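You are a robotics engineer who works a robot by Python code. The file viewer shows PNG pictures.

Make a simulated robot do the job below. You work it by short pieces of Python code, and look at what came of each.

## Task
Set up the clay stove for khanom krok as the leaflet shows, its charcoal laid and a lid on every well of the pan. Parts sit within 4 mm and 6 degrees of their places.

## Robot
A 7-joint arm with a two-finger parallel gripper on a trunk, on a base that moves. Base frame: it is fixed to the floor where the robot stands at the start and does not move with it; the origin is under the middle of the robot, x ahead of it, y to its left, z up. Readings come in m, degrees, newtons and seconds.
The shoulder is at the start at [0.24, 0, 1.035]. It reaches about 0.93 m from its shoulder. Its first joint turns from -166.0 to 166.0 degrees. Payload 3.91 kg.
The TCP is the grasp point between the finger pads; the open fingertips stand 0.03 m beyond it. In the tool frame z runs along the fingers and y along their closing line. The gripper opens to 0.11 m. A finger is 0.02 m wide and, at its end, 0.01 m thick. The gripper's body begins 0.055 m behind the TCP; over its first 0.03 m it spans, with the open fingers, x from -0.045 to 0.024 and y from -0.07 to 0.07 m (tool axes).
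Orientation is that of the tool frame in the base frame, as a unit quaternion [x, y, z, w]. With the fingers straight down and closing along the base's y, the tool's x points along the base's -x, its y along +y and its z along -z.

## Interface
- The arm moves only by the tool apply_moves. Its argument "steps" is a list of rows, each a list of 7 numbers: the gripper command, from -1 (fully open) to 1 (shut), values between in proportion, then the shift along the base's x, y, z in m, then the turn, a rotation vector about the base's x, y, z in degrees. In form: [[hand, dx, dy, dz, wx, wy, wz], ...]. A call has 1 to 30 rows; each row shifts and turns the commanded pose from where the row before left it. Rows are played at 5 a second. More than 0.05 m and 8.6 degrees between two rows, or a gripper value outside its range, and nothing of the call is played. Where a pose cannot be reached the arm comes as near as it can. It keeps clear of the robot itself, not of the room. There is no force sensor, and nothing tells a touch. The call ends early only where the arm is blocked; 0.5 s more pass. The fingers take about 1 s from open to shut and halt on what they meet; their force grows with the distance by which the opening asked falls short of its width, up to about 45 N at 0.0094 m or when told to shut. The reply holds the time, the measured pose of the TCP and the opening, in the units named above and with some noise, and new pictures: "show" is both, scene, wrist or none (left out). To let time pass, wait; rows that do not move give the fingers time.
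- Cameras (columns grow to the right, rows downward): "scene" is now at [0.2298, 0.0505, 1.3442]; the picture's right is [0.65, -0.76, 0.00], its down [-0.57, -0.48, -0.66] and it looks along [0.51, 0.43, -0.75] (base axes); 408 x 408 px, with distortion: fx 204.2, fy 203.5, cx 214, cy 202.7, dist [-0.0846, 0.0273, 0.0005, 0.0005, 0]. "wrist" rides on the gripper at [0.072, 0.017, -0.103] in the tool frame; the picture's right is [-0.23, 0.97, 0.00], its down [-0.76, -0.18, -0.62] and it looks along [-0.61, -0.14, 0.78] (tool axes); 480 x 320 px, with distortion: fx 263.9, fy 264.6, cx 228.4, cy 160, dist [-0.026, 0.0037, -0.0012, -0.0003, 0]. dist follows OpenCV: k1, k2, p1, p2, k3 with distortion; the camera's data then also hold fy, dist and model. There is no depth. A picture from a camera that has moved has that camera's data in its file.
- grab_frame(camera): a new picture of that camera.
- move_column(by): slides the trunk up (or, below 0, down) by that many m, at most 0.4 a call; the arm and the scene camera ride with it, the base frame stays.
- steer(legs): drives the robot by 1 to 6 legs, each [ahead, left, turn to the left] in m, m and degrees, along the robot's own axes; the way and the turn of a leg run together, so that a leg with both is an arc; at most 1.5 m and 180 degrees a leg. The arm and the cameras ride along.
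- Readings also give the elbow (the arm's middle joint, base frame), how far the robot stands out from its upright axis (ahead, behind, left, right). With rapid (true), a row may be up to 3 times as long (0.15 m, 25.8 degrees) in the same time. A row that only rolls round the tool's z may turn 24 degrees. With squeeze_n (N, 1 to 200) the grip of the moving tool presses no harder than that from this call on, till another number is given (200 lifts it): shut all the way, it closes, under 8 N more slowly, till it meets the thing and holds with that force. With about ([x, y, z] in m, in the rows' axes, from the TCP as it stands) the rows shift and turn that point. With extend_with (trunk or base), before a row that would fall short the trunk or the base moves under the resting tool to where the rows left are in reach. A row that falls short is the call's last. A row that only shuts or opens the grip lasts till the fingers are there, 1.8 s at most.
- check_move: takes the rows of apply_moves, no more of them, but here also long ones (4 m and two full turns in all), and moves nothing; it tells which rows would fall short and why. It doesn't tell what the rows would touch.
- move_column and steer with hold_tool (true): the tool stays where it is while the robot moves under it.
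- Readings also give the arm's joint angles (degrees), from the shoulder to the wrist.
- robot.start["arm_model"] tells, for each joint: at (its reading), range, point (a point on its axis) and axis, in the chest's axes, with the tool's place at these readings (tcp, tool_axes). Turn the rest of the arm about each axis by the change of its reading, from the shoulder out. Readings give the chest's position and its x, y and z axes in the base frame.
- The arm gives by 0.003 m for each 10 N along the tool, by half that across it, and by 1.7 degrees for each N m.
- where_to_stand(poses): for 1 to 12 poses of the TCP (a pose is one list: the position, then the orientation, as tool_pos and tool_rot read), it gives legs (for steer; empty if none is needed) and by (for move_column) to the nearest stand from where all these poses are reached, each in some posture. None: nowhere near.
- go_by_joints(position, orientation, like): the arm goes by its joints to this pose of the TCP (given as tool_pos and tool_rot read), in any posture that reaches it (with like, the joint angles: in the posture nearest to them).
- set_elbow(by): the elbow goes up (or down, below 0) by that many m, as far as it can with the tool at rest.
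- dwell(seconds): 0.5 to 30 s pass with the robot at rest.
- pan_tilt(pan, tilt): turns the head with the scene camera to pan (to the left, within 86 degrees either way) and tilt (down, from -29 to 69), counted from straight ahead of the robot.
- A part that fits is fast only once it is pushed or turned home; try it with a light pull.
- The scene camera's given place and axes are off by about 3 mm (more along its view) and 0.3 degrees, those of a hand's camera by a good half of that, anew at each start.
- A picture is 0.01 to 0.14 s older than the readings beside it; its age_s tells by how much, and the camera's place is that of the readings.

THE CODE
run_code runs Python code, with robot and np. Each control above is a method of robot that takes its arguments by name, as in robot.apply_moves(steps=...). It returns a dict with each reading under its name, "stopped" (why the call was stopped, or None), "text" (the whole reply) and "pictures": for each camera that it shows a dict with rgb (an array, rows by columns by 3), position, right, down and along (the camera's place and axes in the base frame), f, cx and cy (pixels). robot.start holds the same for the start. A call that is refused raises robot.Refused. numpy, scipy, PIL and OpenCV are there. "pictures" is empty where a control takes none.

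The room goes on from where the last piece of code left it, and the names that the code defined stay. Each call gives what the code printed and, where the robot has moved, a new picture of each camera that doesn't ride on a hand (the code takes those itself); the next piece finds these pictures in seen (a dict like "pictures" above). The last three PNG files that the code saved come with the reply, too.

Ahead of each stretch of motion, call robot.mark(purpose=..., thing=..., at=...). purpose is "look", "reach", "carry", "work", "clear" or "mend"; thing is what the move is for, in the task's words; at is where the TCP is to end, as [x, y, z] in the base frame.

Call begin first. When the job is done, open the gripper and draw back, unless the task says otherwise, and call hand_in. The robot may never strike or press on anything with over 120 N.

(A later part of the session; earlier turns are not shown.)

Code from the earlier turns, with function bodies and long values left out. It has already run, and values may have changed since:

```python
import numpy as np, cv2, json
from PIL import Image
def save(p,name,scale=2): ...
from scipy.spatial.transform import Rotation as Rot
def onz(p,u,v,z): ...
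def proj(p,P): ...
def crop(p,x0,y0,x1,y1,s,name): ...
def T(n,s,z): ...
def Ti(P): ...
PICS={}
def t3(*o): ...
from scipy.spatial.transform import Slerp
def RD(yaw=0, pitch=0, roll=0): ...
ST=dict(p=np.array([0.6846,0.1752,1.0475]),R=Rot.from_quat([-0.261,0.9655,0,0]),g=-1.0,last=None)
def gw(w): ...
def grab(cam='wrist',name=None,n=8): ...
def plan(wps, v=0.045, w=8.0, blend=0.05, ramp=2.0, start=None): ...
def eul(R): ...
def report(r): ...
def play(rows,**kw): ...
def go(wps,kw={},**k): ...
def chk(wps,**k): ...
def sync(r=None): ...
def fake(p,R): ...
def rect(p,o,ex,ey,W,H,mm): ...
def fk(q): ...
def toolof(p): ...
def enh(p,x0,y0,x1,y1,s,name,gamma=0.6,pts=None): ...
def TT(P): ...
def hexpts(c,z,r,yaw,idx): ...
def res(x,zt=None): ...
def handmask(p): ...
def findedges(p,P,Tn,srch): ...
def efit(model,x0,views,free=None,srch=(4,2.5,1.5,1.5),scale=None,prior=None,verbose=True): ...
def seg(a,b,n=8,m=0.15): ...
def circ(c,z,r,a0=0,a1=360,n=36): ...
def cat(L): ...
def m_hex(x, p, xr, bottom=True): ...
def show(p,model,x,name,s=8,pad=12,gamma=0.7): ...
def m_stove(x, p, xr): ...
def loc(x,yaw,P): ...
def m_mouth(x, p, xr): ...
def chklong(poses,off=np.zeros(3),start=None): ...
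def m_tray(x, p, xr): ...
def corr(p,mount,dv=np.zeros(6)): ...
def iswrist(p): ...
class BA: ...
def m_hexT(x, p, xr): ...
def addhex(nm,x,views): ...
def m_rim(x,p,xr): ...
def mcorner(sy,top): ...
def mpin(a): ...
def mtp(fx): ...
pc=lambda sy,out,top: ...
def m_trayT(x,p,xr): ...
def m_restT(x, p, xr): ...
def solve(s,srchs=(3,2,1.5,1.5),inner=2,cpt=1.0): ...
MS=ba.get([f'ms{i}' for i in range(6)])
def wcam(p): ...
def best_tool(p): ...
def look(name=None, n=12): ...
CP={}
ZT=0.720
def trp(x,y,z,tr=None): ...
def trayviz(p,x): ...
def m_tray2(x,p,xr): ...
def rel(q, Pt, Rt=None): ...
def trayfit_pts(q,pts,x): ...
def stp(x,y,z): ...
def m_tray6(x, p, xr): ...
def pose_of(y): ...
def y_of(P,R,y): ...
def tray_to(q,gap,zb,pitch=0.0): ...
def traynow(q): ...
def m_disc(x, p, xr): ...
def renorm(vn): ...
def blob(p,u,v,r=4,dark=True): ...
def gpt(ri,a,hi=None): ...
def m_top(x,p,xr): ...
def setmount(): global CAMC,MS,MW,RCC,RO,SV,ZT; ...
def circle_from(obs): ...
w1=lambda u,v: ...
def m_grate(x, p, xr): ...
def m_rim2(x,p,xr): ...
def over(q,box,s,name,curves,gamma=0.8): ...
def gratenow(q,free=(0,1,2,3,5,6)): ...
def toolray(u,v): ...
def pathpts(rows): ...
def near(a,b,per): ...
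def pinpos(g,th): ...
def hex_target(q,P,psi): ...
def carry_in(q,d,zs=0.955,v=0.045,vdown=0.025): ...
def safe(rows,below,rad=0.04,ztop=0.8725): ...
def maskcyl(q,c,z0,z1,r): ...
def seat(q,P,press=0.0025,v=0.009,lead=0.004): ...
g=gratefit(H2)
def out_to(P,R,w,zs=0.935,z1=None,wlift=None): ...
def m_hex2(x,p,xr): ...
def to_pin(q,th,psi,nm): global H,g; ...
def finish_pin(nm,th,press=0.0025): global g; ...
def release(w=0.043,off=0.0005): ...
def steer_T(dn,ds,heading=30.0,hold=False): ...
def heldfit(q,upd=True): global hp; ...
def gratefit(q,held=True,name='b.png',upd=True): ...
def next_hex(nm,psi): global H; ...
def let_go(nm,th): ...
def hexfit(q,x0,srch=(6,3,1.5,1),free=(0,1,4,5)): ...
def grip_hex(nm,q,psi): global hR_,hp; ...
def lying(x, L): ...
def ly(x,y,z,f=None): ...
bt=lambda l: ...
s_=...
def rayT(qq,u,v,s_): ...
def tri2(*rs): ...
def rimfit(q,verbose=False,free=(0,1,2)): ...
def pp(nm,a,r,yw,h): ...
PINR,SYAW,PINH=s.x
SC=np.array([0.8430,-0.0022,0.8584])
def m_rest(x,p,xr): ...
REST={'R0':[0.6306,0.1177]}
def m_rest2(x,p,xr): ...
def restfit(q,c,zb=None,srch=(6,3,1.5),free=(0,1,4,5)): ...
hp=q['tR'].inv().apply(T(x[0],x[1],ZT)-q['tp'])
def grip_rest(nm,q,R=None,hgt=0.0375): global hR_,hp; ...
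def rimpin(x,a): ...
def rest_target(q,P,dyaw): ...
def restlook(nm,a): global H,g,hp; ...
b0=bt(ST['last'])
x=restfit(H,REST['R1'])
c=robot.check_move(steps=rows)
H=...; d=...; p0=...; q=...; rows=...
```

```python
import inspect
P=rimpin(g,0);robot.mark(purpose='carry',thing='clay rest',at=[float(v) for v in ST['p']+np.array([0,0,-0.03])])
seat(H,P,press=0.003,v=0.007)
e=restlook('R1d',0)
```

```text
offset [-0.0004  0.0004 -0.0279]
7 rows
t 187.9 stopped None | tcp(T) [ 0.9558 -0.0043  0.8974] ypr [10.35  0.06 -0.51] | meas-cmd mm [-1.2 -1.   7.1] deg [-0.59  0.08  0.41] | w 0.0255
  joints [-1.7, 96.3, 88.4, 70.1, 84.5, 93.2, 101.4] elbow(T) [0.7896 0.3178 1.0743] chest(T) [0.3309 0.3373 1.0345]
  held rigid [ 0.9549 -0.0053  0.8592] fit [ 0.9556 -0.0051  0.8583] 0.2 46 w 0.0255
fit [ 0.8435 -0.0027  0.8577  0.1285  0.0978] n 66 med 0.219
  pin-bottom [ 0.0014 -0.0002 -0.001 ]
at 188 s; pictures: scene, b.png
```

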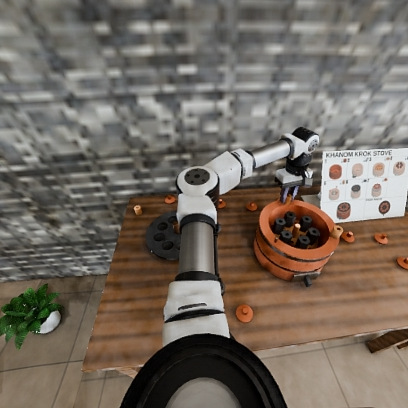

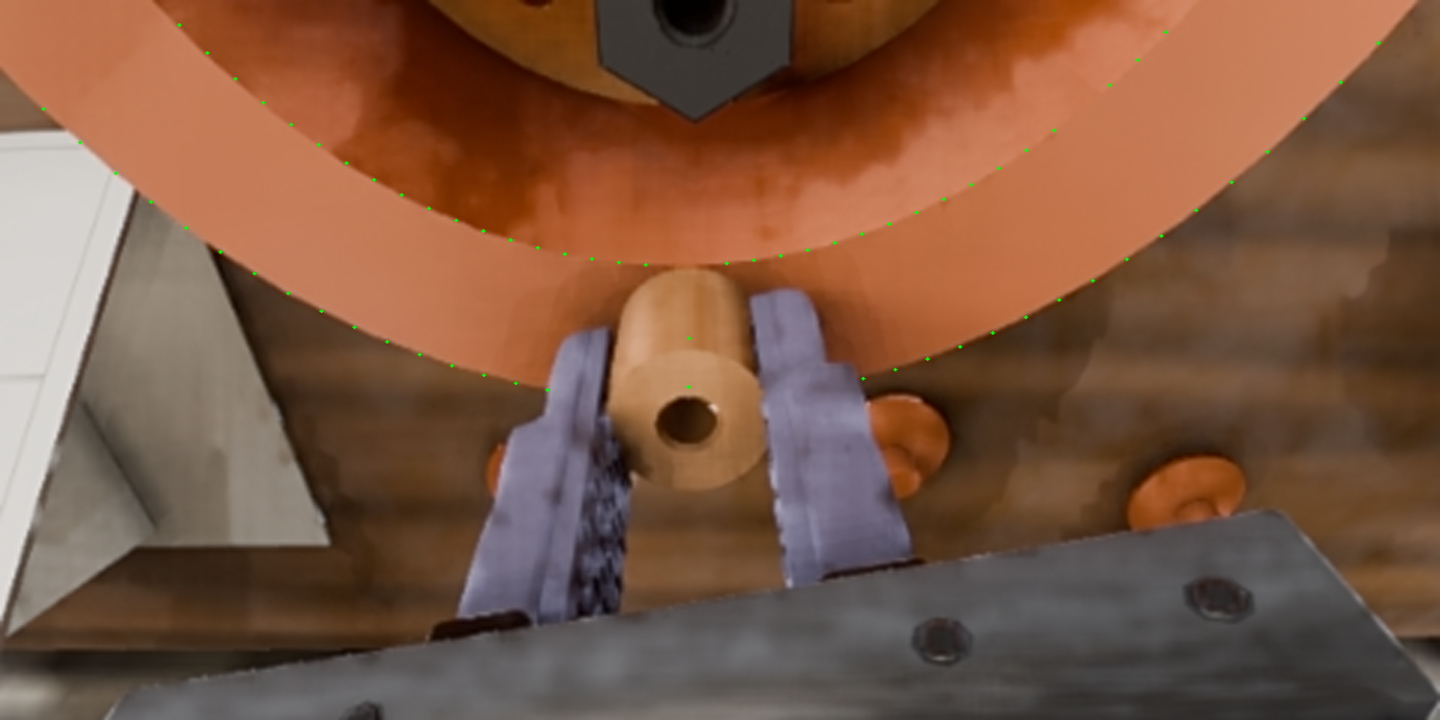

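```python
robot.mark(purpose='clear',thing='clay rest',at=[float(v) for v in ST['p']+np.array([0,0,0.06])])
release(0.05)
c=REST['R2']
for yaw,pit in [(30,10),(30,15),(30,20),(40,15),(20,15)]:
    R=RD(yaw,pit);tz=R.apply([0,0,1])
    P=T(c[0],c[1],ZT+0.0175)-tz*0.02
    print(yaw,pit,Ti(P));chklong([(ST['p']+[0,0,0.06],ST['R']),(P-tz*0.07+[0,0,0.08],R),(P-tz*0.05,R),(P,R)])
```

```text
t 188.8 stopped None | tcp(T) [ 0.9556 -0.0066  0.8979] ypr [10.35  0.11 -0.04] | meas-cmd mm [-1.4 -3.4  1.5] deg [-0.12  0.11  0.41] | w 0.0505
  joints [-1.3, 96.6, 88.5, 69.7, 84.4, 93.7, 101.4] elbow(T) [0.7877 0.3121 1.0766] chest(T) [0.3312 0.3372 1.0343]
30 10 [1.1198 0.5781 0.757 ]
every row is in reach
30 15 [1.1184 0.5773 0.7566]
every row is in reach
30 20 [1.1169 0.5765 0.7561]
every row is in reach
40 15 [1.1189 0.5766 0.7566]
every row is in reach
20 15 [1.118  0.5781 0.7566]
every row is in reach
at 189 s; pictures: scene
```

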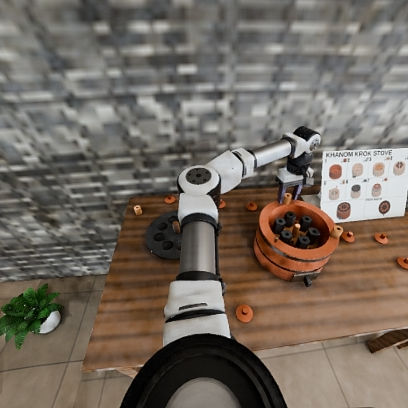

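```python
c=REST['R2'];R=RD(30,12);tz=R.apply([0,0,1])
P=T(c[0],c[1],ZT+0.0175)-tz*0.02;Ph=P-tz*0.055
p0=Ti(ST['p'])
rows=plan([dict(p=T(p0[0],p0[1],0.955),v=0.03,b=0.03),dict(p=T(1.075,0.47,0.91),R=R,g=gw(0.055),b=0.08),dict(p=Ph,v=0.035)])
print(np.round(pathpts(rows),3))
if safe(rows[3:] if False else rows,0.03,ztop=0.858) or True: pass
```

```text
[[ 0.957 -0.003  0.904  0.112]
 [ 0.957 -0.003  0.925  0.112]
 [ 0.961  0.011  0.951  0.117]
 [ 0.971  0.053  0.95   0.138]
 [ 0.982  0.096  0.946  0.169]
 [ 0.992  0.138  0.942  0.204]
 [ 1.003  0.18   0.938  0.242]
 [ 1.013  0.223  0.933  0.282]
 [ 1.024  0.265  0.929  0.323]
 [ 1.035  0.308  0.925  0.364]
 [ 1.045  0.35   0.921  0.406]
 [ 1.056  0.393  0.917  0.448]
 [ 1.067  0.435  0.91   0.491]
 [ 1.077  0.472  0.895  0.528]
 [ 1.085  0.5    0.878  0.558]
 [ 1.094  0.525  0.856  0.584]
 [ 1.102  0.549  0.833  0.609]
 [ 1.107  0.566  0.816  0.627]
 [ 1.109  0.572  0.811  0.633]]
  rows 19 gap over rim 0.016 every row is in reach
at 189 s; pictures: scene
```

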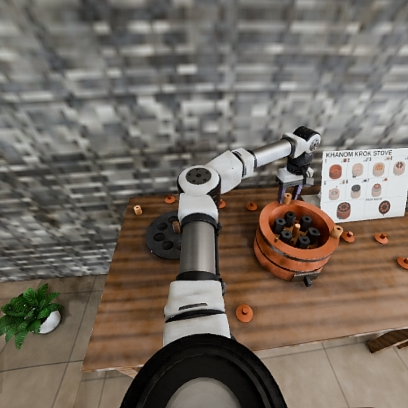

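```python
robot.mark(purpose='reach',thing='clay rest',at=[float(v) for v in P])
play(rows)
q=look('R2a',16)
x=restfit(q,REST['R2']);print(x,np.median(abs(efit.fun)))
show(q,m_rest2,x,'a.png',8)
enh(q,0,0,480,320,3,'b.png',0.8)
```

```text
t 193.1 stopped None | tcp(T) [1.1098 0.5712 0.8115] ypr [30.12 11.66 -0.25] | meas-cmd mm [ 0.4 -0.9  0.9] deg [-0.38  0.17  0.06] | w 0.0544
  joints [-44.3, 89.1, 92.8, 53.0, 96.3, 77.8, 140.8] elbow(T) [0.7104 0.5673 1.0292] chest(T) [0.3319 0.3378 1.0364]
fit [1.1198 0.5788 0.7198 0.0315 0.0141 0.0052] n 60 med 0.14
[1.1198 0.5788 0.7198 0.0315 0.0141 0.0052] 0.13982020797789957
at 193 s; pictures: scene, a.png, b.png
```

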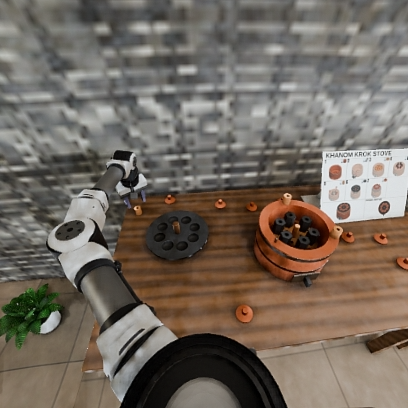

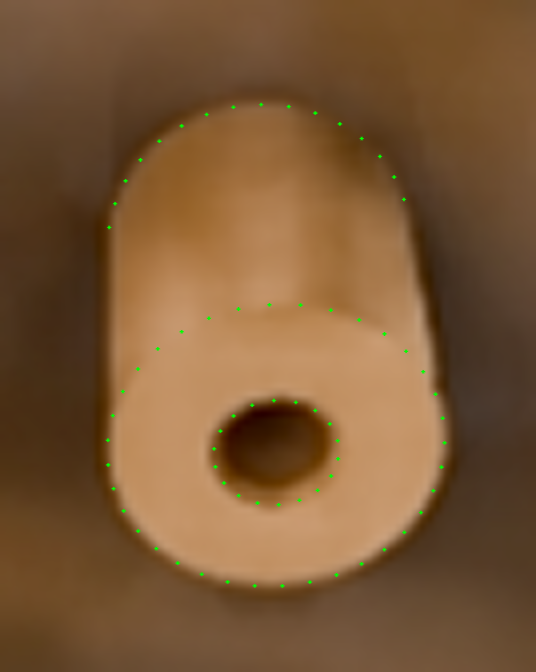

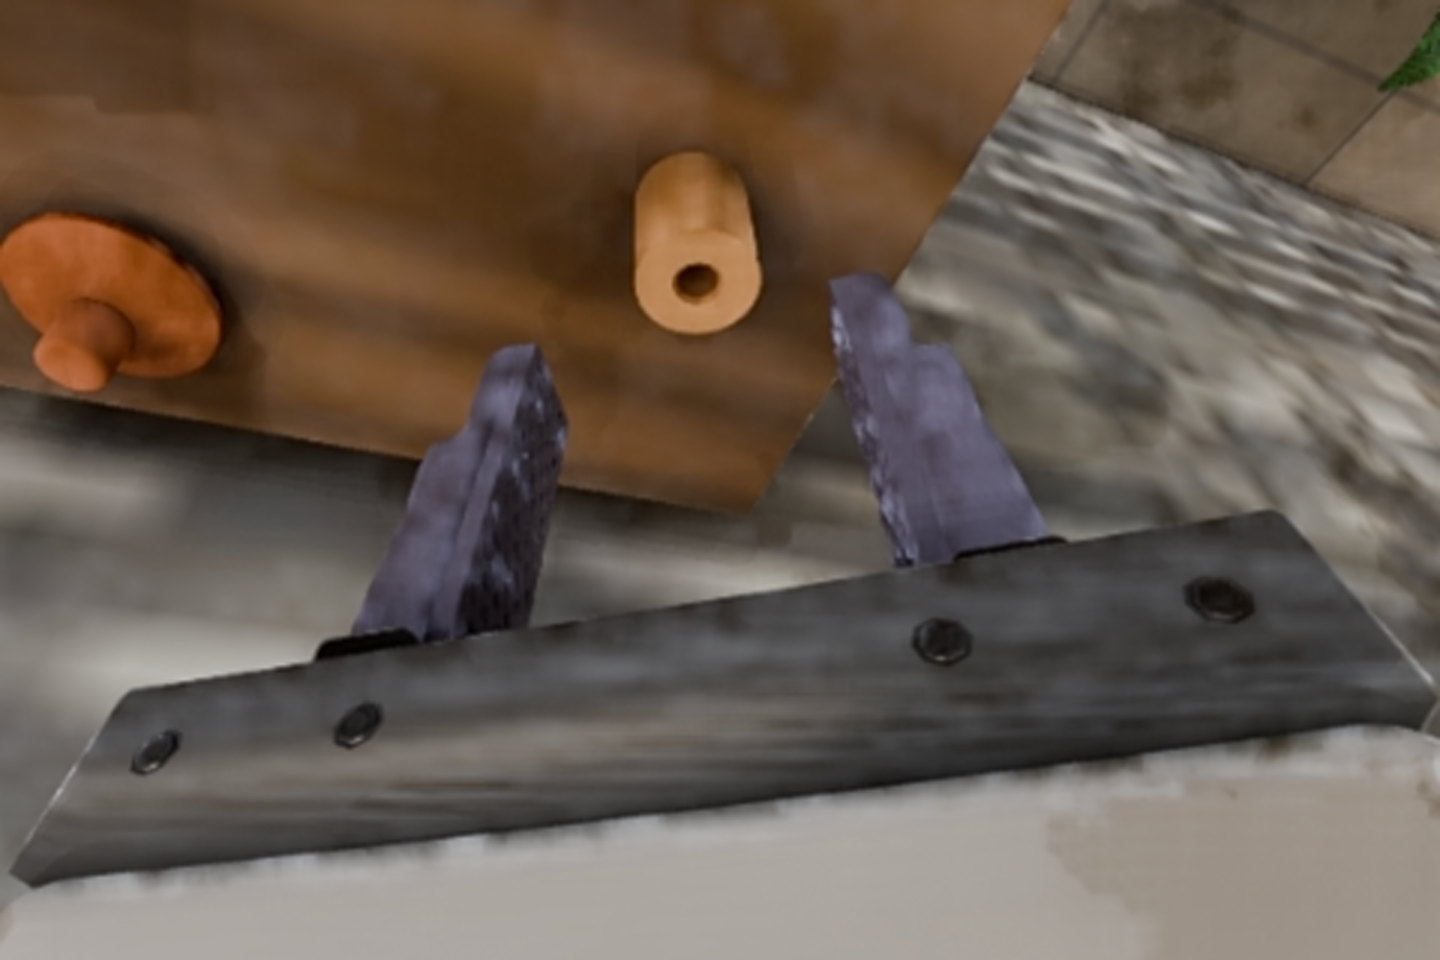

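```python
sp=grab('scene','sc_pan',24)
REST['R2']=[x[0],x[1]]
q2=grip_rest('R2',q,R=RD(30,12))
enh(sp,120,180,280,280,8,'b.png',0.7)
```

```text
fit [1.1198 0.5788 0.7198 0.0315 0.0141 0.0052] n 60 med 0.14
  step [ 0.0065  0.0054 -0.0545]
5 rows
t 194.4 stopped None | tcp(T) [1.1146 0.5769 0.7569] ypr [30.09 11.78 -0.05] | meas-cmd mm [-1.3 -0.6  0.8] deg [-0.47  0.26  0.1 ] | w 0.046
  joints [-42.1, 84.9, 94.7, 48.0, 97.8, 73.5, 142.9] elbow(T) [0.7191 0.5526 1.0001] chest(T) [0.3319 0.3378 1.0364]
t 195.5 stopped None | tcp(T) [1.1146 0.5769 0.7568] ypr [30.09 11.78 -0.05] | meas-cmd mm [-1.3 -0.6  0.7] deg [-0.47  0.26  0.1 ] | w 0.0249
  joints [-42.2, 84.9, 94.7, 48.0, 97.8, 73.5, 142.9] elbow(T) [0.7191 0.5526 1.0001] chest(T) [0.3319 0.3378 1.0364]
fit [1.1186 0.5793 0.7198 0.0315 0.0139 0.0038] n 54 med 0.139
  bottom in tool [0.003  0.0001 0.0371]
at 196 s; pictures: scene, a.png, b.png
```

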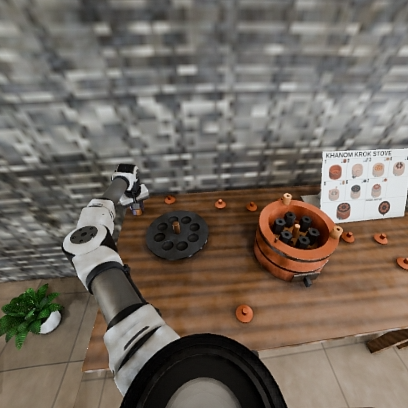

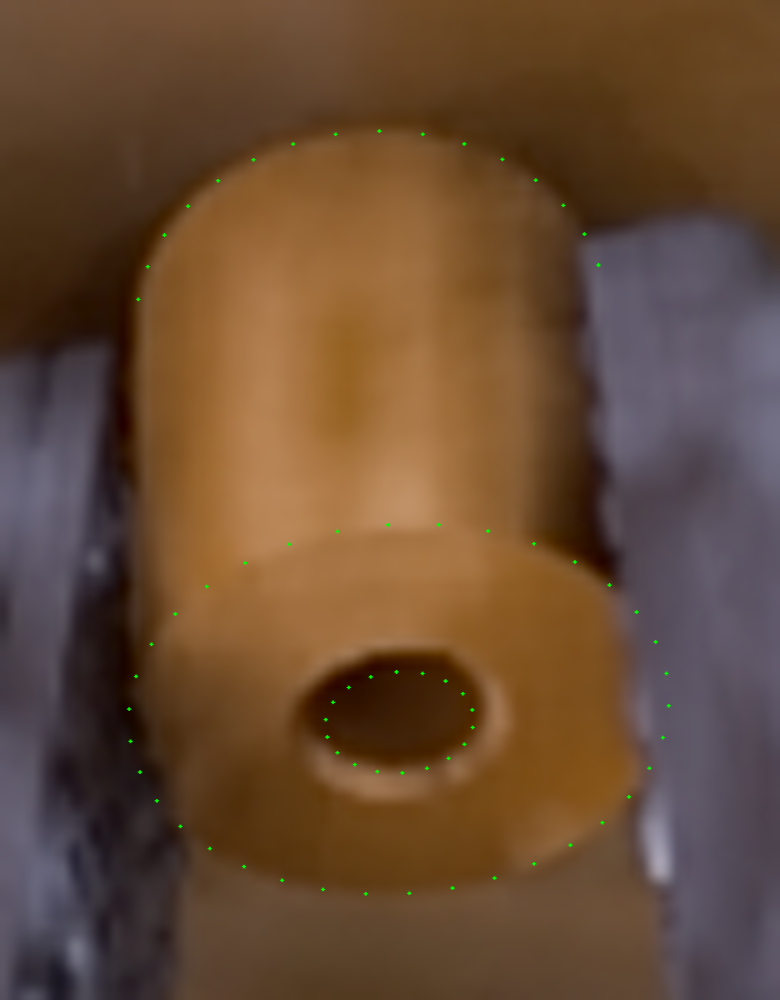

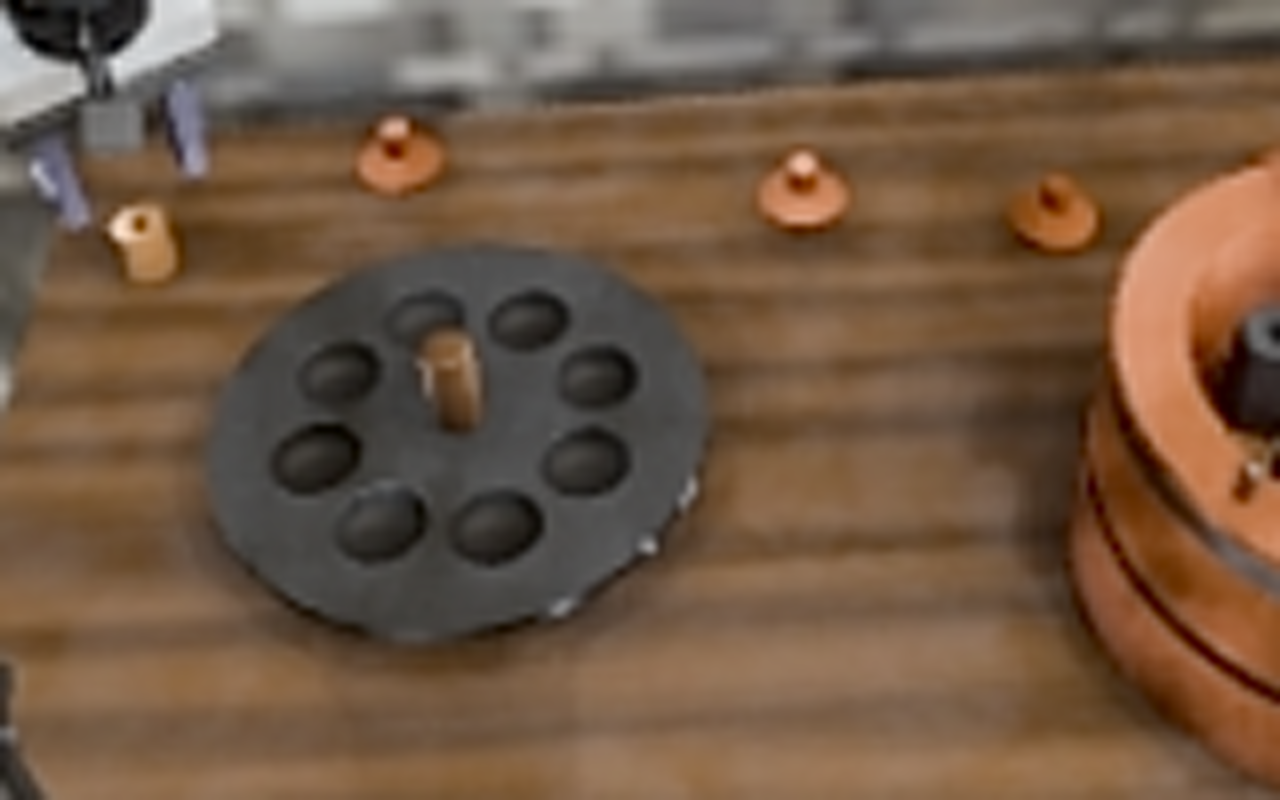

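```python
Pp=rimpin(g,120);print(Pp)
d=rest_target(q2,Pp+[0,0,0.028],45);print(Ti(d['p']),eul(d['R']))
p0=Ti(ST['p']);e=Ti(d['p'])
R1=Slerp([0,1],Rot.concatenate([ST['R'],d['R']]))(0.25)
rows=plan([dict(p=T(p0[0],p0[1],p0[2]+0.07),v=0.03,b=0.035),dict(p=T(p0[0]-0.06,p0[1]-0.085,0.915),R=R1,v=0.04,b=0.06),dict(p=T(e[0],e[1],0.955),R=d['R'],b=0.025),dict(p=d['p'],v=0.022)],v=0.045)
print(np.round(pathpts(rows),3));safe(rows,0.04,ztop=0.877)
```

```text
[0.7892 0.0967 0.8577]
[0.7894 0.0928 0.9221] [74.93 12.23  0.23]
[[1.116 0.578 0.763 0.641]
 [1.116 0.578 0.785 0.641]
 [1.114 0.575 0.814 0.638]
 [1.104 0.56  0.844 0.62 ]
 [1.087 0.536 0.869 0.591]
 [1.069 0.511 0.893 0.56 ]
 [1.048 0.481 0.91  0.525]
 [1.024 0.445 0.92  0.483]
 [1.    0.409 0.923 0.44 ]
 [0.976 0.373 0.927 0.398]
 [0.952 0.336 0.931 0.356]
 [0.927 0.3   0.934 0.314]
 [0.903 0.263 0.938 0.273]
 [0.879 0.227 0.942 0.232]
 [0.855 0.191 0.945 0.194]
 [0.83  0.154 0.949 0.158]
 [0.806 0.118 0.953 0.127]
 [0.79  0.093 0.943 0.111]
 [0.789 0.093 0.927 0.111]
 [0.789 0.093 0.922 0.111]]
  rows 20 gap over rim 0.005 every row is in reach
at 196 s; pictures: scene
```

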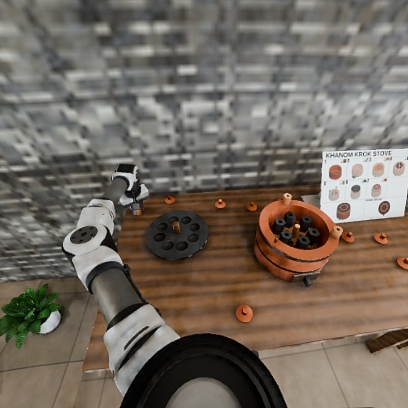

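```python
robot.mark(purpose='carry',thing='clay rest',at=[float(v) for v in d['p']+np.array([0,0,-0.028])])
play(rows)
e=restlook('R2c',120)
enh(H,0,0,480,320,3,'a.png',0.8)
```

```text
t 200.0 stopped None | tcp(T) [0.7898 0.0908 0.9251] ypr [75.03 12.13  0.04] | meas-cmd mm [ 0.4 -2.1  3. ] deg [-0.15 -0.16  0.06] | w 0.0249
  joints [-17.3, 105.6, 87.2, 112.0, 76.7, 98.8, 10.8] elbow(T) [0.7702 0.4088 1.1364] chest(T) [0.3315 0.3363 1.0376]
  held rigid [0.7913 0.0953 0.8884] fit [0.7916 0.0959 0.8876] 0.3 49 w 0.0249
fit [ 0.8439 -0.0015  0.858   0.1285  0.0978] n 63 med 0.21
  pin-bottom [-0.0018  0.0023 -0.0301]
at 200 s; pictures: scene, b.png, a.png
```

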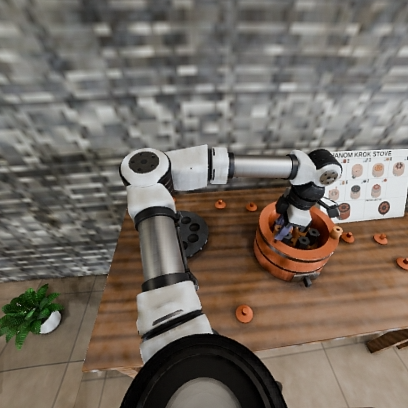

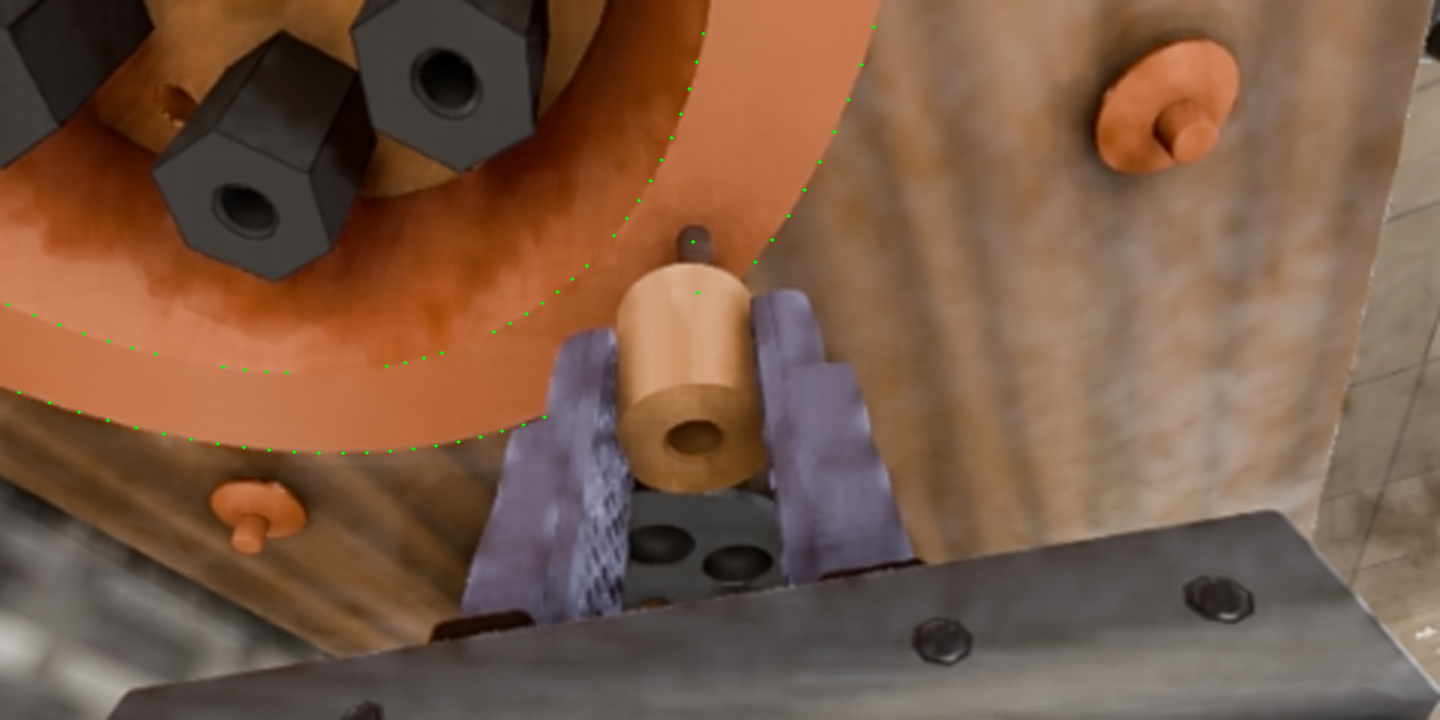

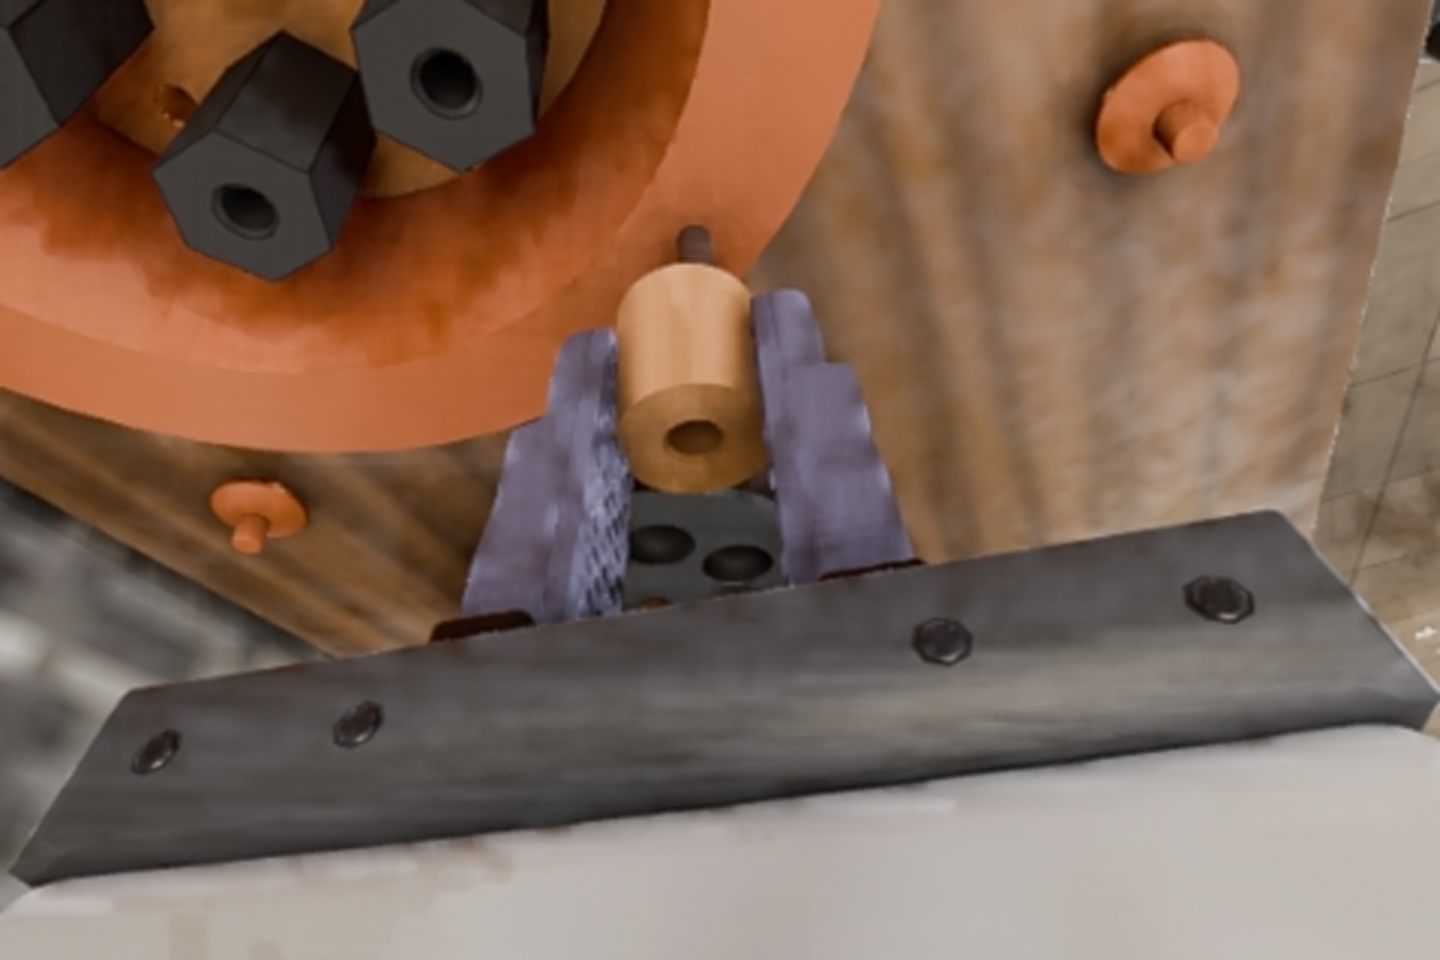

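```python
seat(H,rimpin(g,120),press=0.003,v=0.007)
e=restlook('R2d',120)
```

```text
offset [-0.0018  0.0023 -0.0301]
7 rows
t 201.5 stopped None | tcp(T) [0.786  0.0927 0.8965] ypr [75.23 12.17 -0.24] | meas-cmd mm [-1.6 -2.4  7.5] deg [-0.18 -0.43  0.19] | w 0.0249
  joints [-17.3, 103.7, 89.9, 113.7, 79.5, 96.5, 9.6] elbow(T) [0.7739 0.4155 1.1226] chest(T) [0.331  0.3383 1.0371]
  held rigid [0.7885 0.0977 0.8592] fit [0.7887 0.0981 0.8588] 0.2 40 w 0.0249
fit [ 0.8438 -0.0009  0.8572  0.1285  0.0978] n 59 med 0.133
  pin-bottom [ 0.0009  0.0006 -0.0019]
at 202 s; pictures: scene, b.png
```

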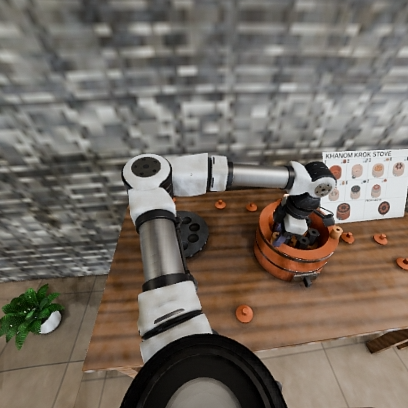

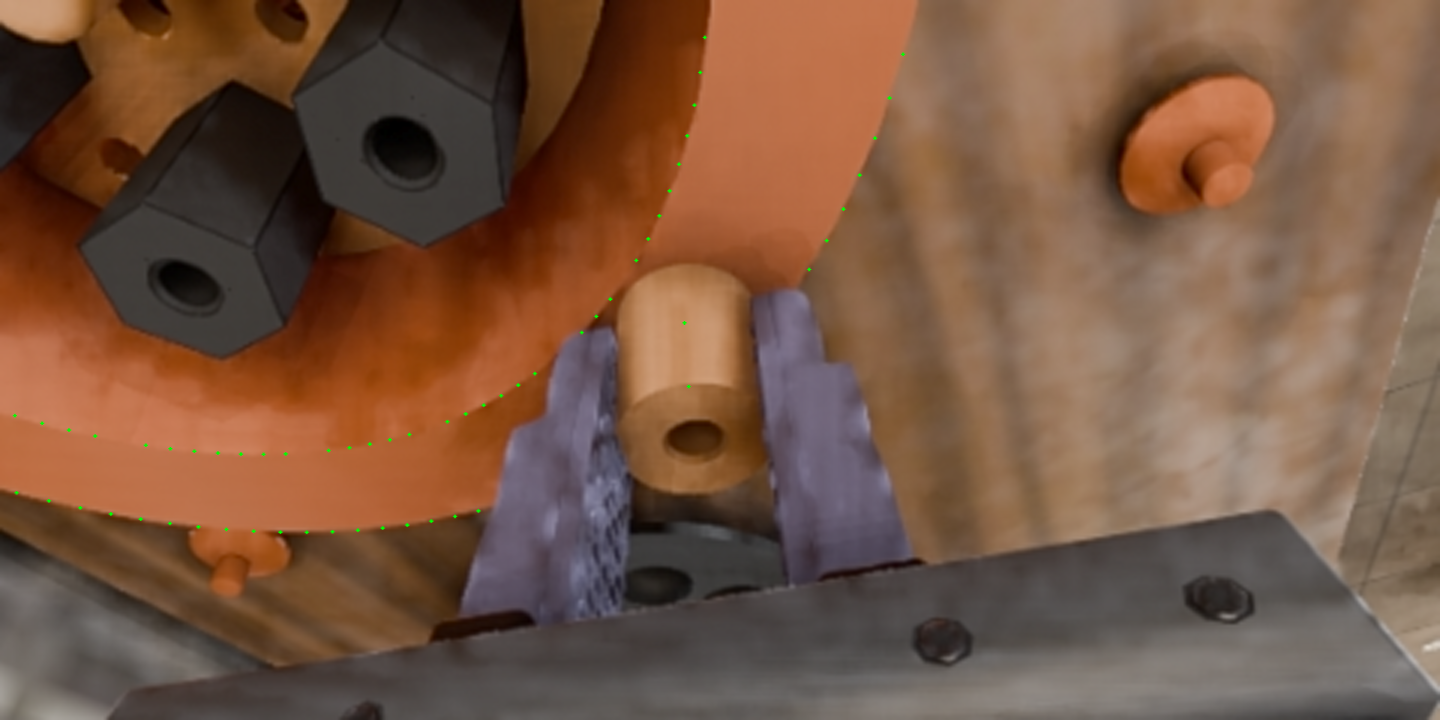

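```python
robot.mark(purpose='clear',thing='clay rest',at=[float(v) for v in ST['p']+np.array([0,0,0.06])])
release(0.05)
q=look('R2e',12);x=restfit(q,rimpin(g,120)[:2],zb=g[2],free=(0,1,2));print(x,rimpin(g,120))
PC=T(0.985,0.405,0.74)
for k,v in list(CP.items()):
    try:
        uv=proj(v,[PC])[0];dist=np.linalg.norm(v['position']-PC);fr=np.dot(PC-v['position'],v['along'])
        if fr>0 and -40<uv[0]<520 and -40<uv[1]<240: print(k,uv.round(),round(dist,3),Ti(v['position']))
    except Exception as ex: print(k,ex)
print(list(PICS.keys()))
```

```text
t 202.4 stopped None | tcp(T) [0.7858 0.0928 0.8984] ypr [75.05 12.1  -0.13] | meas-cmd mm [-1.7 -2.3  2.9] deg [-0.21 -0.31  0.04] | w 0.0503
  joints [-17.6, 103.9, 89.7, 114.1, 79.3, 96.5, 9.5] elbow(T) [0.773  0.4156 1.1236] chest(T) [0.3297 0.3389 1.0381]
fit [0.7879 0.0974 0.8594 0.0315 0.0142 0.0045] n 56 med 0.235
[0.7879 0.0974 0.8594 0.0315 0.0142 0.0045] [0.7895 0.0985 0.8572]
C1a [437. 162.] 0.304 [0.8514 0.2038 0.924 ]
C1b [468. 194.] 0.277 [0.8509 0.2085 0.881 ]
F1 [455. 164.] 1.107 [ 0.5785 -0.6204  0.8308]
F2 [470. 175.] 1.079 [ 0.6039 -0.6033  0.7882]
F3 [470. 175.] 1.079 [ 0.6039 -0.6033  0.7882]
top2 [439. 213.] 0.665 [ 0.7724 -0.128   1.0754]
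top3 [265. 102.] 0.376 [0.8545 0.2945 1.0752]
R2c [211. 204.] 0.539 [0.7499 0.0033 1.0116]
R2d [210. 217.] 0.525 [0.7466 0.0056 0.9829]
R2e [209. 216.] 0.525 [0.7449 0.007  0.9847]
['S0', 'W0', 'S1', 'S2', 'W1', 'L1', 'S3', 'L2', 'B1', 'S4', 'B2', 'B3', 'B4', 'B5', 'S5', 'B6', 'S6', 'B7', 'B8', 'S7', 'B9', 'B10', 'B11', 'B12', 'S8', 'B13', 'S9', 'B14', 'S10', 'B15', 'S11', 'B16', 'S12', 'B17', 'G1', 'S13', 'G2', 'G3', 'G4', 'G5', 'S14', 'G6', 'G7', 'G8', 'C0a', 'S15', 'C0b', 'C0c', 'C0d', 'C0e', 'C1a', 'C1b', 'C1c', 'C1d', 'C1e', 'top1', 'C3pre', 'C3b', 'C3c', 'C3d', 'C3e', 'C2a', 'C2b', 'C2c', 'C2d', 'C2e', 'C4a', 'C4b', 'C4c', 'S16', 'C5a', 'C5b', 'C5c', 'C5d', 'C5e', 'F1', 'F2', 'F3', 'F4', 'F5', 'C4a2', 'C4d', 'C4e', 'R0a', 'R0b', 'R0c', 'R0d', 'R0e', 'R0f', 'R0g', 'R0h', 'R0i', 'top2', 'top3', 'R1a', 'R1b', 'R1c', 'R1d', 'R2a', 'sc_pan', 'R2b', 'R2c', 'R2d', 'R2e']
at 202 s; pictures: scene
```

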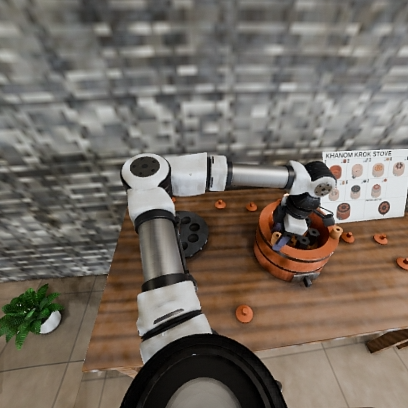

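```python
enh(CP['top3'],150,0,380,210,5,'a.png',0.6)
a=enh(CP['C1a'],300,40,480,240,5,None,0.6);b=enh(CP['C1b'],340,40,480,240,5,None,0.6)
Image.fromarray(np.hstack([a,b])).save('b.png')
for k in PICS:
    v=PICS[k]
    if v['rgb'].shape[1]==480 and k not in CP:
        uv=proj(v,[PC])[0];fr=np.dot(PC-v['position'],v['along'])
        if fr>0 and -40<uv[0]<520 and -40<uv[1]<300: print(k,uv.round(),Ti(v['position']))
print([ (k,PICS[k]['rgb'].shape) for k in ('L1','L2','W1')])
a=enh(PICS['L2'],0,0,PICS['L2']['rgb'].shape[1],PICS['L2']['rgb'].shape[0],3,'c.png',0.9)
```

```text
B5 [440. 290.] [0.6482 0.2055 0.8796]
B6 [427. 238.] [0.6012 0.1465 0.9795]
B7 [459. 272.] [0.5386 0.0008 0.9736]
[('L1', (320, 480, 3)), ('L2', (320, 480, 3)), ('W1', (320, 480, 3))]
at 202 s; pictures: a.png, b.png, c.png
```

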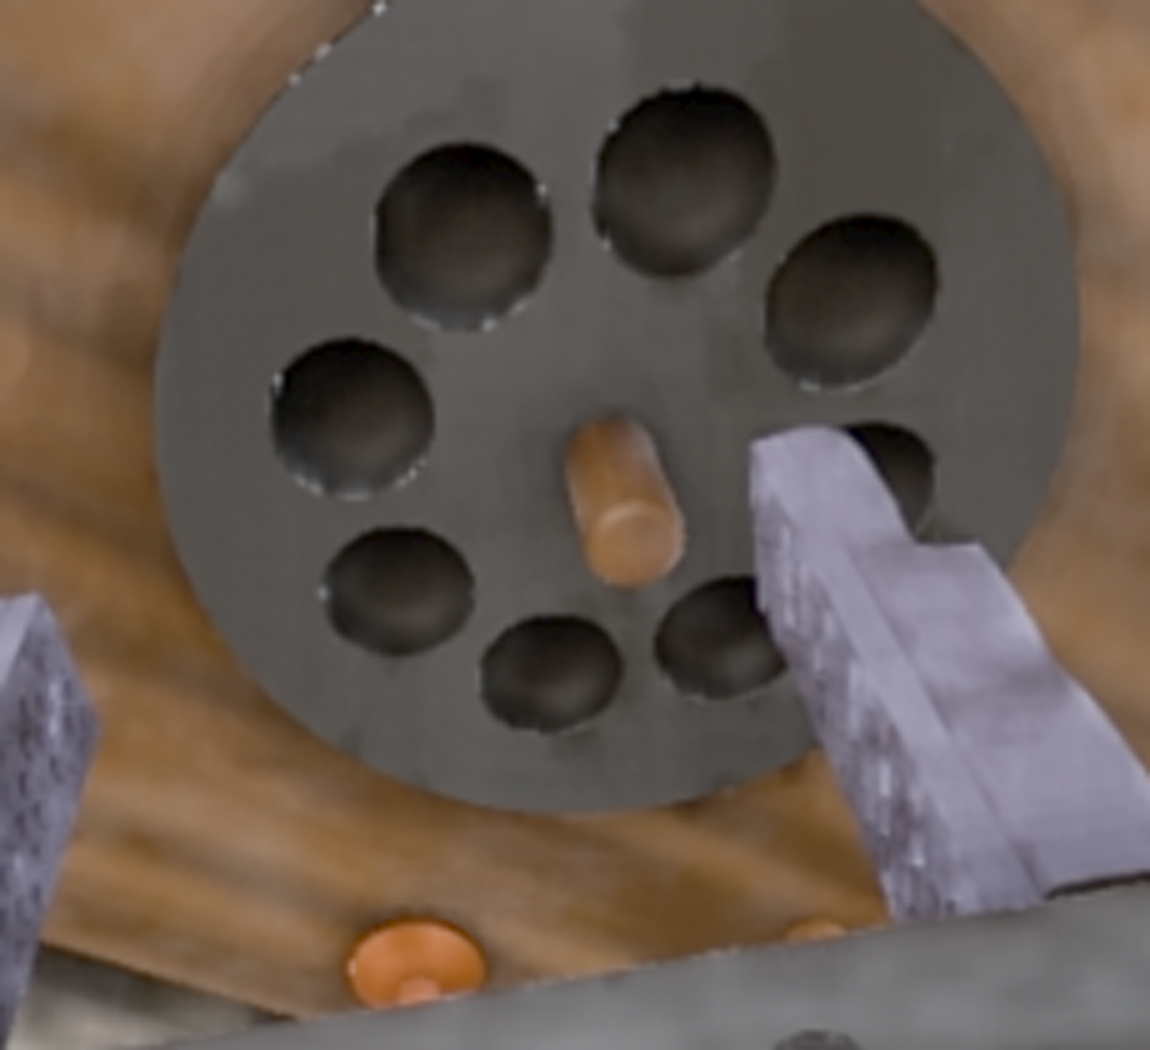

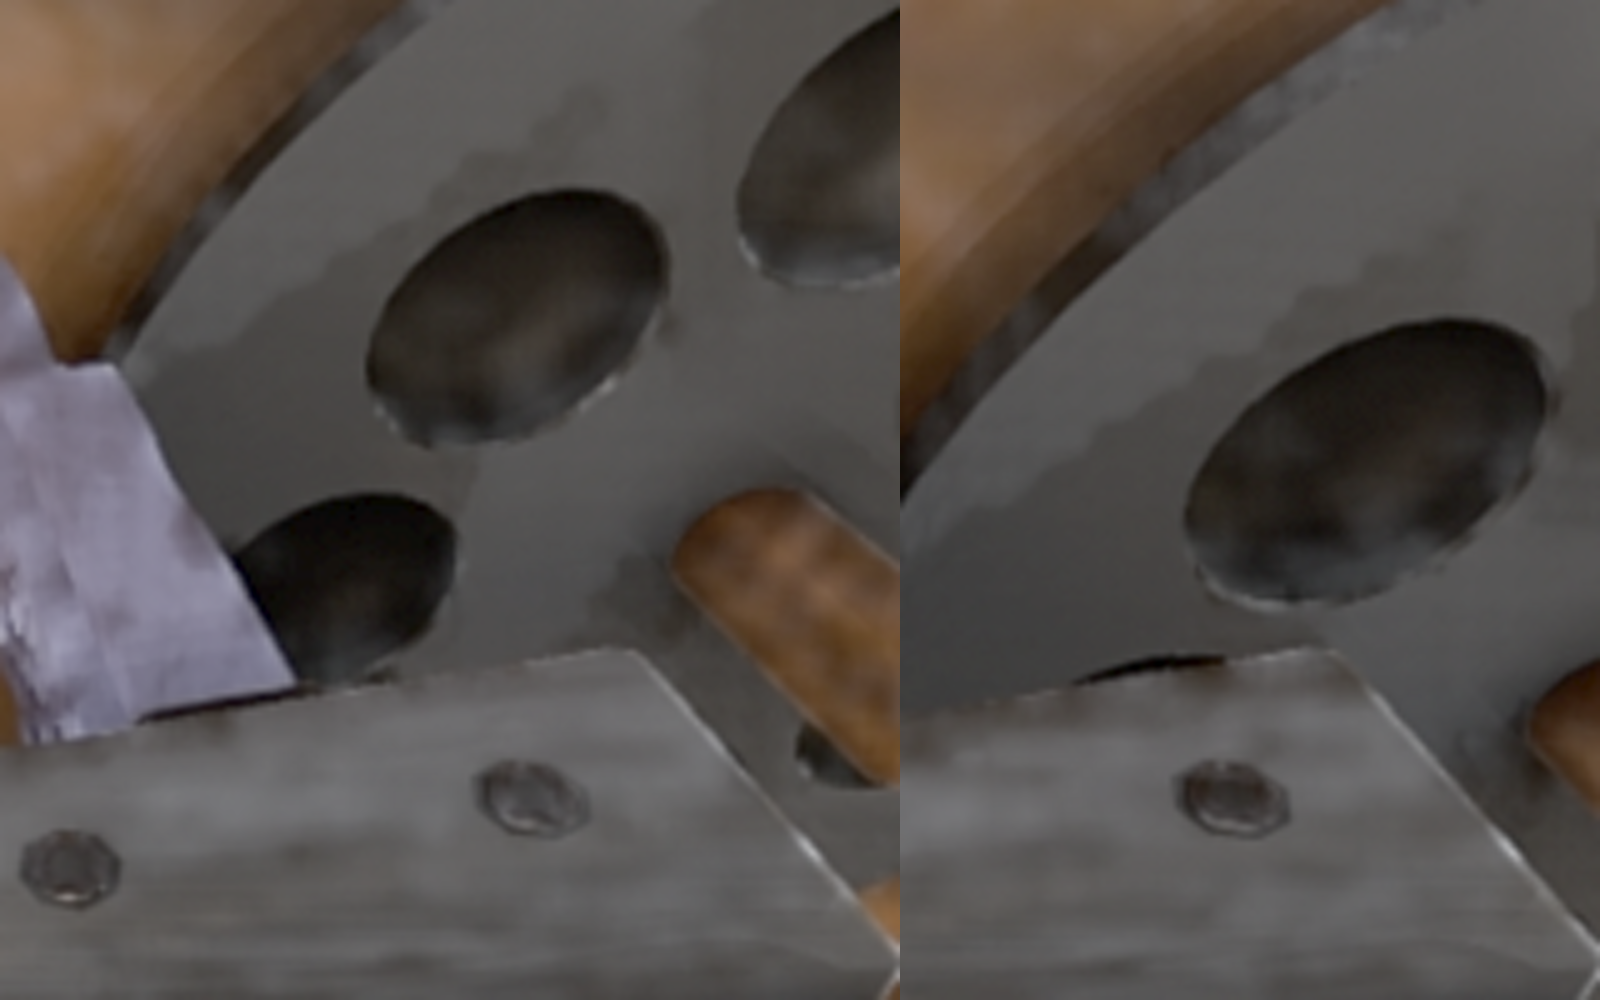

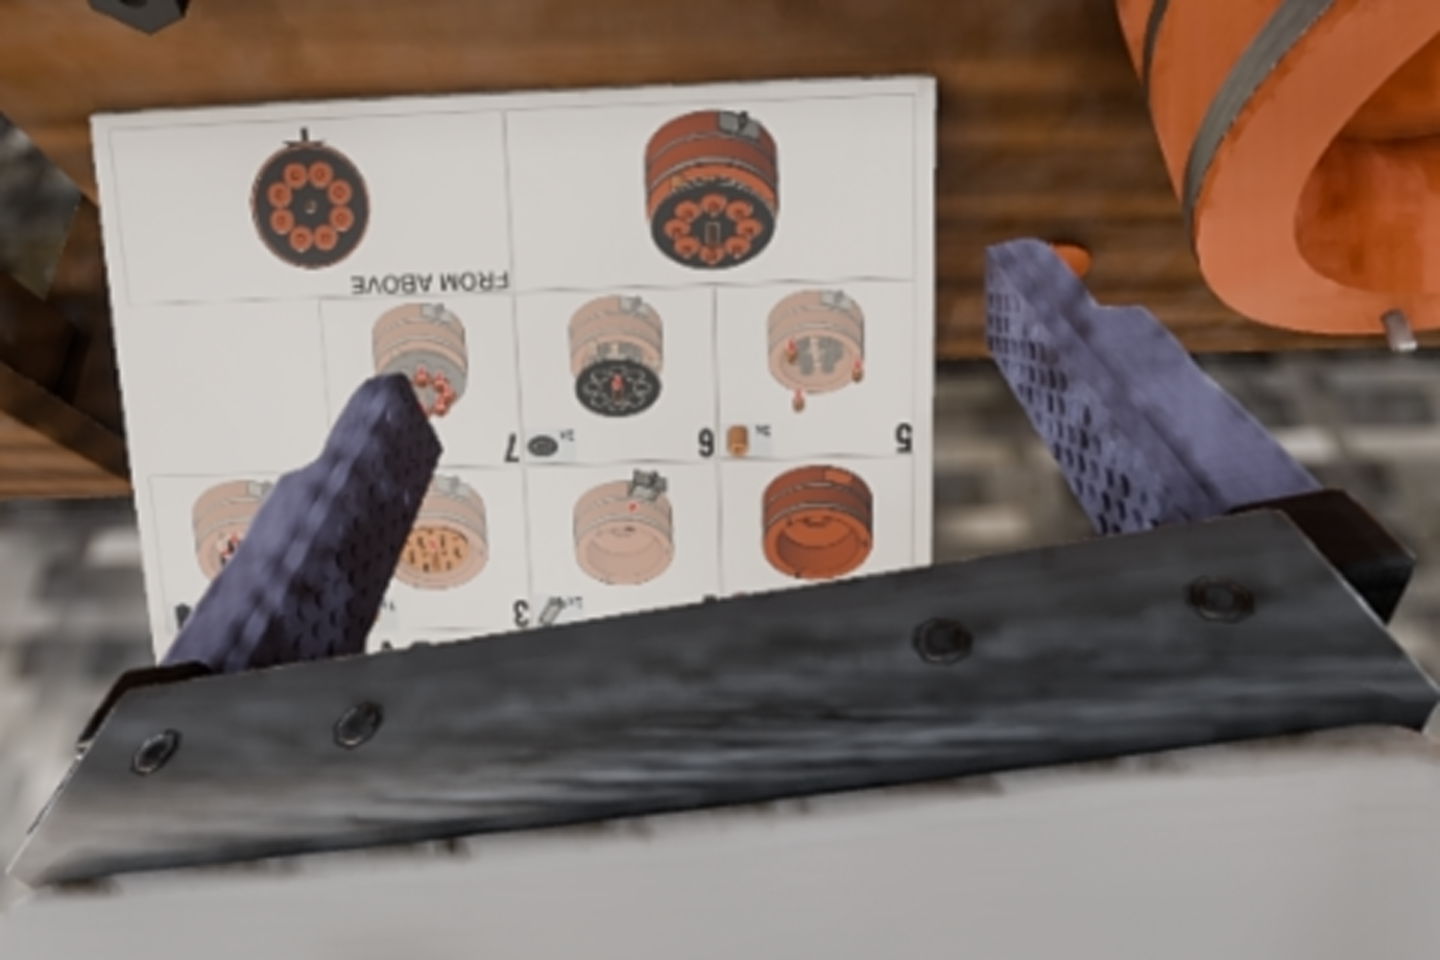

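```python
q=CP['top3']
def pix(x,y,x0=150,y0=0,s=5): return np.array([(x+.5)/s-.5+x0,(y+.5)/s-.5+y0])
W=np.array([Ti(onz(q,pix(*u),0.745)) for u in [(462,236),(684,182),(850,300),(351,418),(398,591),(550,673)]]);print(W)
def m_pan(x,p,xr):
    L=[circ(x,x[2],x[4],n=96)]
    for k in range(8):
        a=np.radians(x[3]+45*k);L.append(circ([x[0]+x[5]*np.cos(a),x[1]+x[5]*np.sin(a)],x[2],x[6],n=20))
    return cat(L)
def m_wells(x,p,xr):
    L=[]
    for k in range(8):
        a=np.radians(x[3]+45*k);L.append(circ([x[0]+x[5]*np.cos(a),x[1]+x[5]*np.sin(a)],x[2],x[6],n=24))
    return cat(L)
A=np.c_[2*W[:,0],2*W[:,1],np.ones(6)];s_=np.linalg.lstsq(A,(W[:,:2]**2).sum(1),rcond=None)[0];rw=np.sqrt(s_[2]+s_[0]**2+s_[1]**2)
ang=np.degrees(np.arctan2(W[:,1]-s_[1],W[:,0]-s_[0]));print(s_[:2],rw,ang%45)
x=[s_[0],s_[1],0.745,np.median(ang%45),0.125,rw,0.021]
x=efit(m_wells,x,[q],free=[0,1,3,5,6],srch=(4,2,1.5))
x=efit(m_pan,x,[q],free=[4],srch=(6,3,1.5))
x=efit(m_wells,x,[q,CP['C1a'],CP['C1b']],free=[0,1,2,3,5,6],srch=(5,3,2,1.5))
x=efit(m_pan,x,[q],free=[4],srch=(3,1.5))
show(q,m_pan,x,'a.png',5);show(CP['C1a'],m_pan,x,'b.png',5);show(corr(sp,MS),m_pan,x,'c.png',12);PAN=x.copy()
```

```text
Traceback (most recent call last):
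  File "code101", line 3, in <module>
    W=np.array([Ti(onz(q,pix(*u),0.745)) for u in [(462,236),(684,182),(850,300),(351,418),(398,591),(550,673)]]);print(W)
                   ~~~^^^^^^^^^^^^^^^^^
TypeError: onz() missing 1 required positional argument: 'z'
at 202 s; pictures: none, as the robot has not moved
```

```python
W=np.array([Ti(onz(q,*pix(*u),0.745)) for u in [(462,236),(684,182),(850,300),(351,418),(398,591),(550,673)]]);print(W)
def m_pan(x,p,xr):
    L=[circ(x,x[2],x[4],n=96)]
    for k in range(8):
        a=np.radians(x[3]+45*k);L.append(circ([x[0]+x[5]*np.cos(a),x[1]+x[5]*np.sin(a)],x[2],x[6],n=20))
    return cat(L)
def m_wells(x,p,xr):
    L=[]
    for k in range(8):
        a=np.radians(x[3]+45*k);L.append(circ([x[0]+x[5]*np.cos(a),x[1]+x[5]*np.sin(a)],x[2],x[6],n=24))
    return cat(L)
A=np.c_[2*W[:,0],2*W[:,1],np.ones(6)];s_=np.linalg.lstsq(A,(W[:,:2]**2).sum(1),rcond=None)[0];rw=np.sqrt(s_[2]+s_[0]**2+s_[1]**2)
ang=np.degrees(np.arctan2(W[:,1]-s_[1],W[:,0]-s_[0]));print(s_[:2],rw,ang%45)
x=[s_[0],s_[1],0.745,np.median(ang%45),0.125,rw,0.021]
x=efit(m_wells,x,[q],free=[0,1,3,5,6],srch=(4,2,1.5))
x=efit(m_pan,x,[q],free=[4],srch=(6,3,1.5))
x=efit(m_wells,x,[q,CP['C1a'],CP['C1b']],free=[0,1,2,3,5,6],srch=(5,3,2,1.5))
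x=efit(m_pan,x,[q],free=[4],srch=(3,1.5))
show(q,m_pan,x,'a.png',5);show(CP['C1a'],m_pan,x,'b.png',5);show(corr(sp,MS),m_pan,x,'c.png',12);PAN=x.copy()
```

```text
[[0.9309 0.3443 0.745 ]
 [0.8996 0.387  0.745 ]
 [0.907  0.4387 0.745 ]
 [0.9832 0.3366 0.745 ]
 [1.0253 0.3677 0.745 ]
 [1.0331 0.42   0.745 ]]
[0.9663 0.4034] 0.06887586929468308 [14.0422 13.739  14.2231 14.193  13.8294 13.9554]
fit [ 0.9668  0.4036  0.745  14.0263  0.125   0.0688  0.0209] n 169 med 0.219
fit [ 0.9668  0.4036  0.745  14.0263  0.1204  0.0688  0.0209] n 210 med 0.204
fit [ 0.9688  0.4056  0.739  14.0055  0.1204  0.0701  0.0213] n 236 med 0.248
fit [ 0.9688  0.4056  0.739  14.0055  0.1226  0.0701  0.0213] n 210 med 0.213
at 202 s; pictures: a.png, b.png, c.png
```

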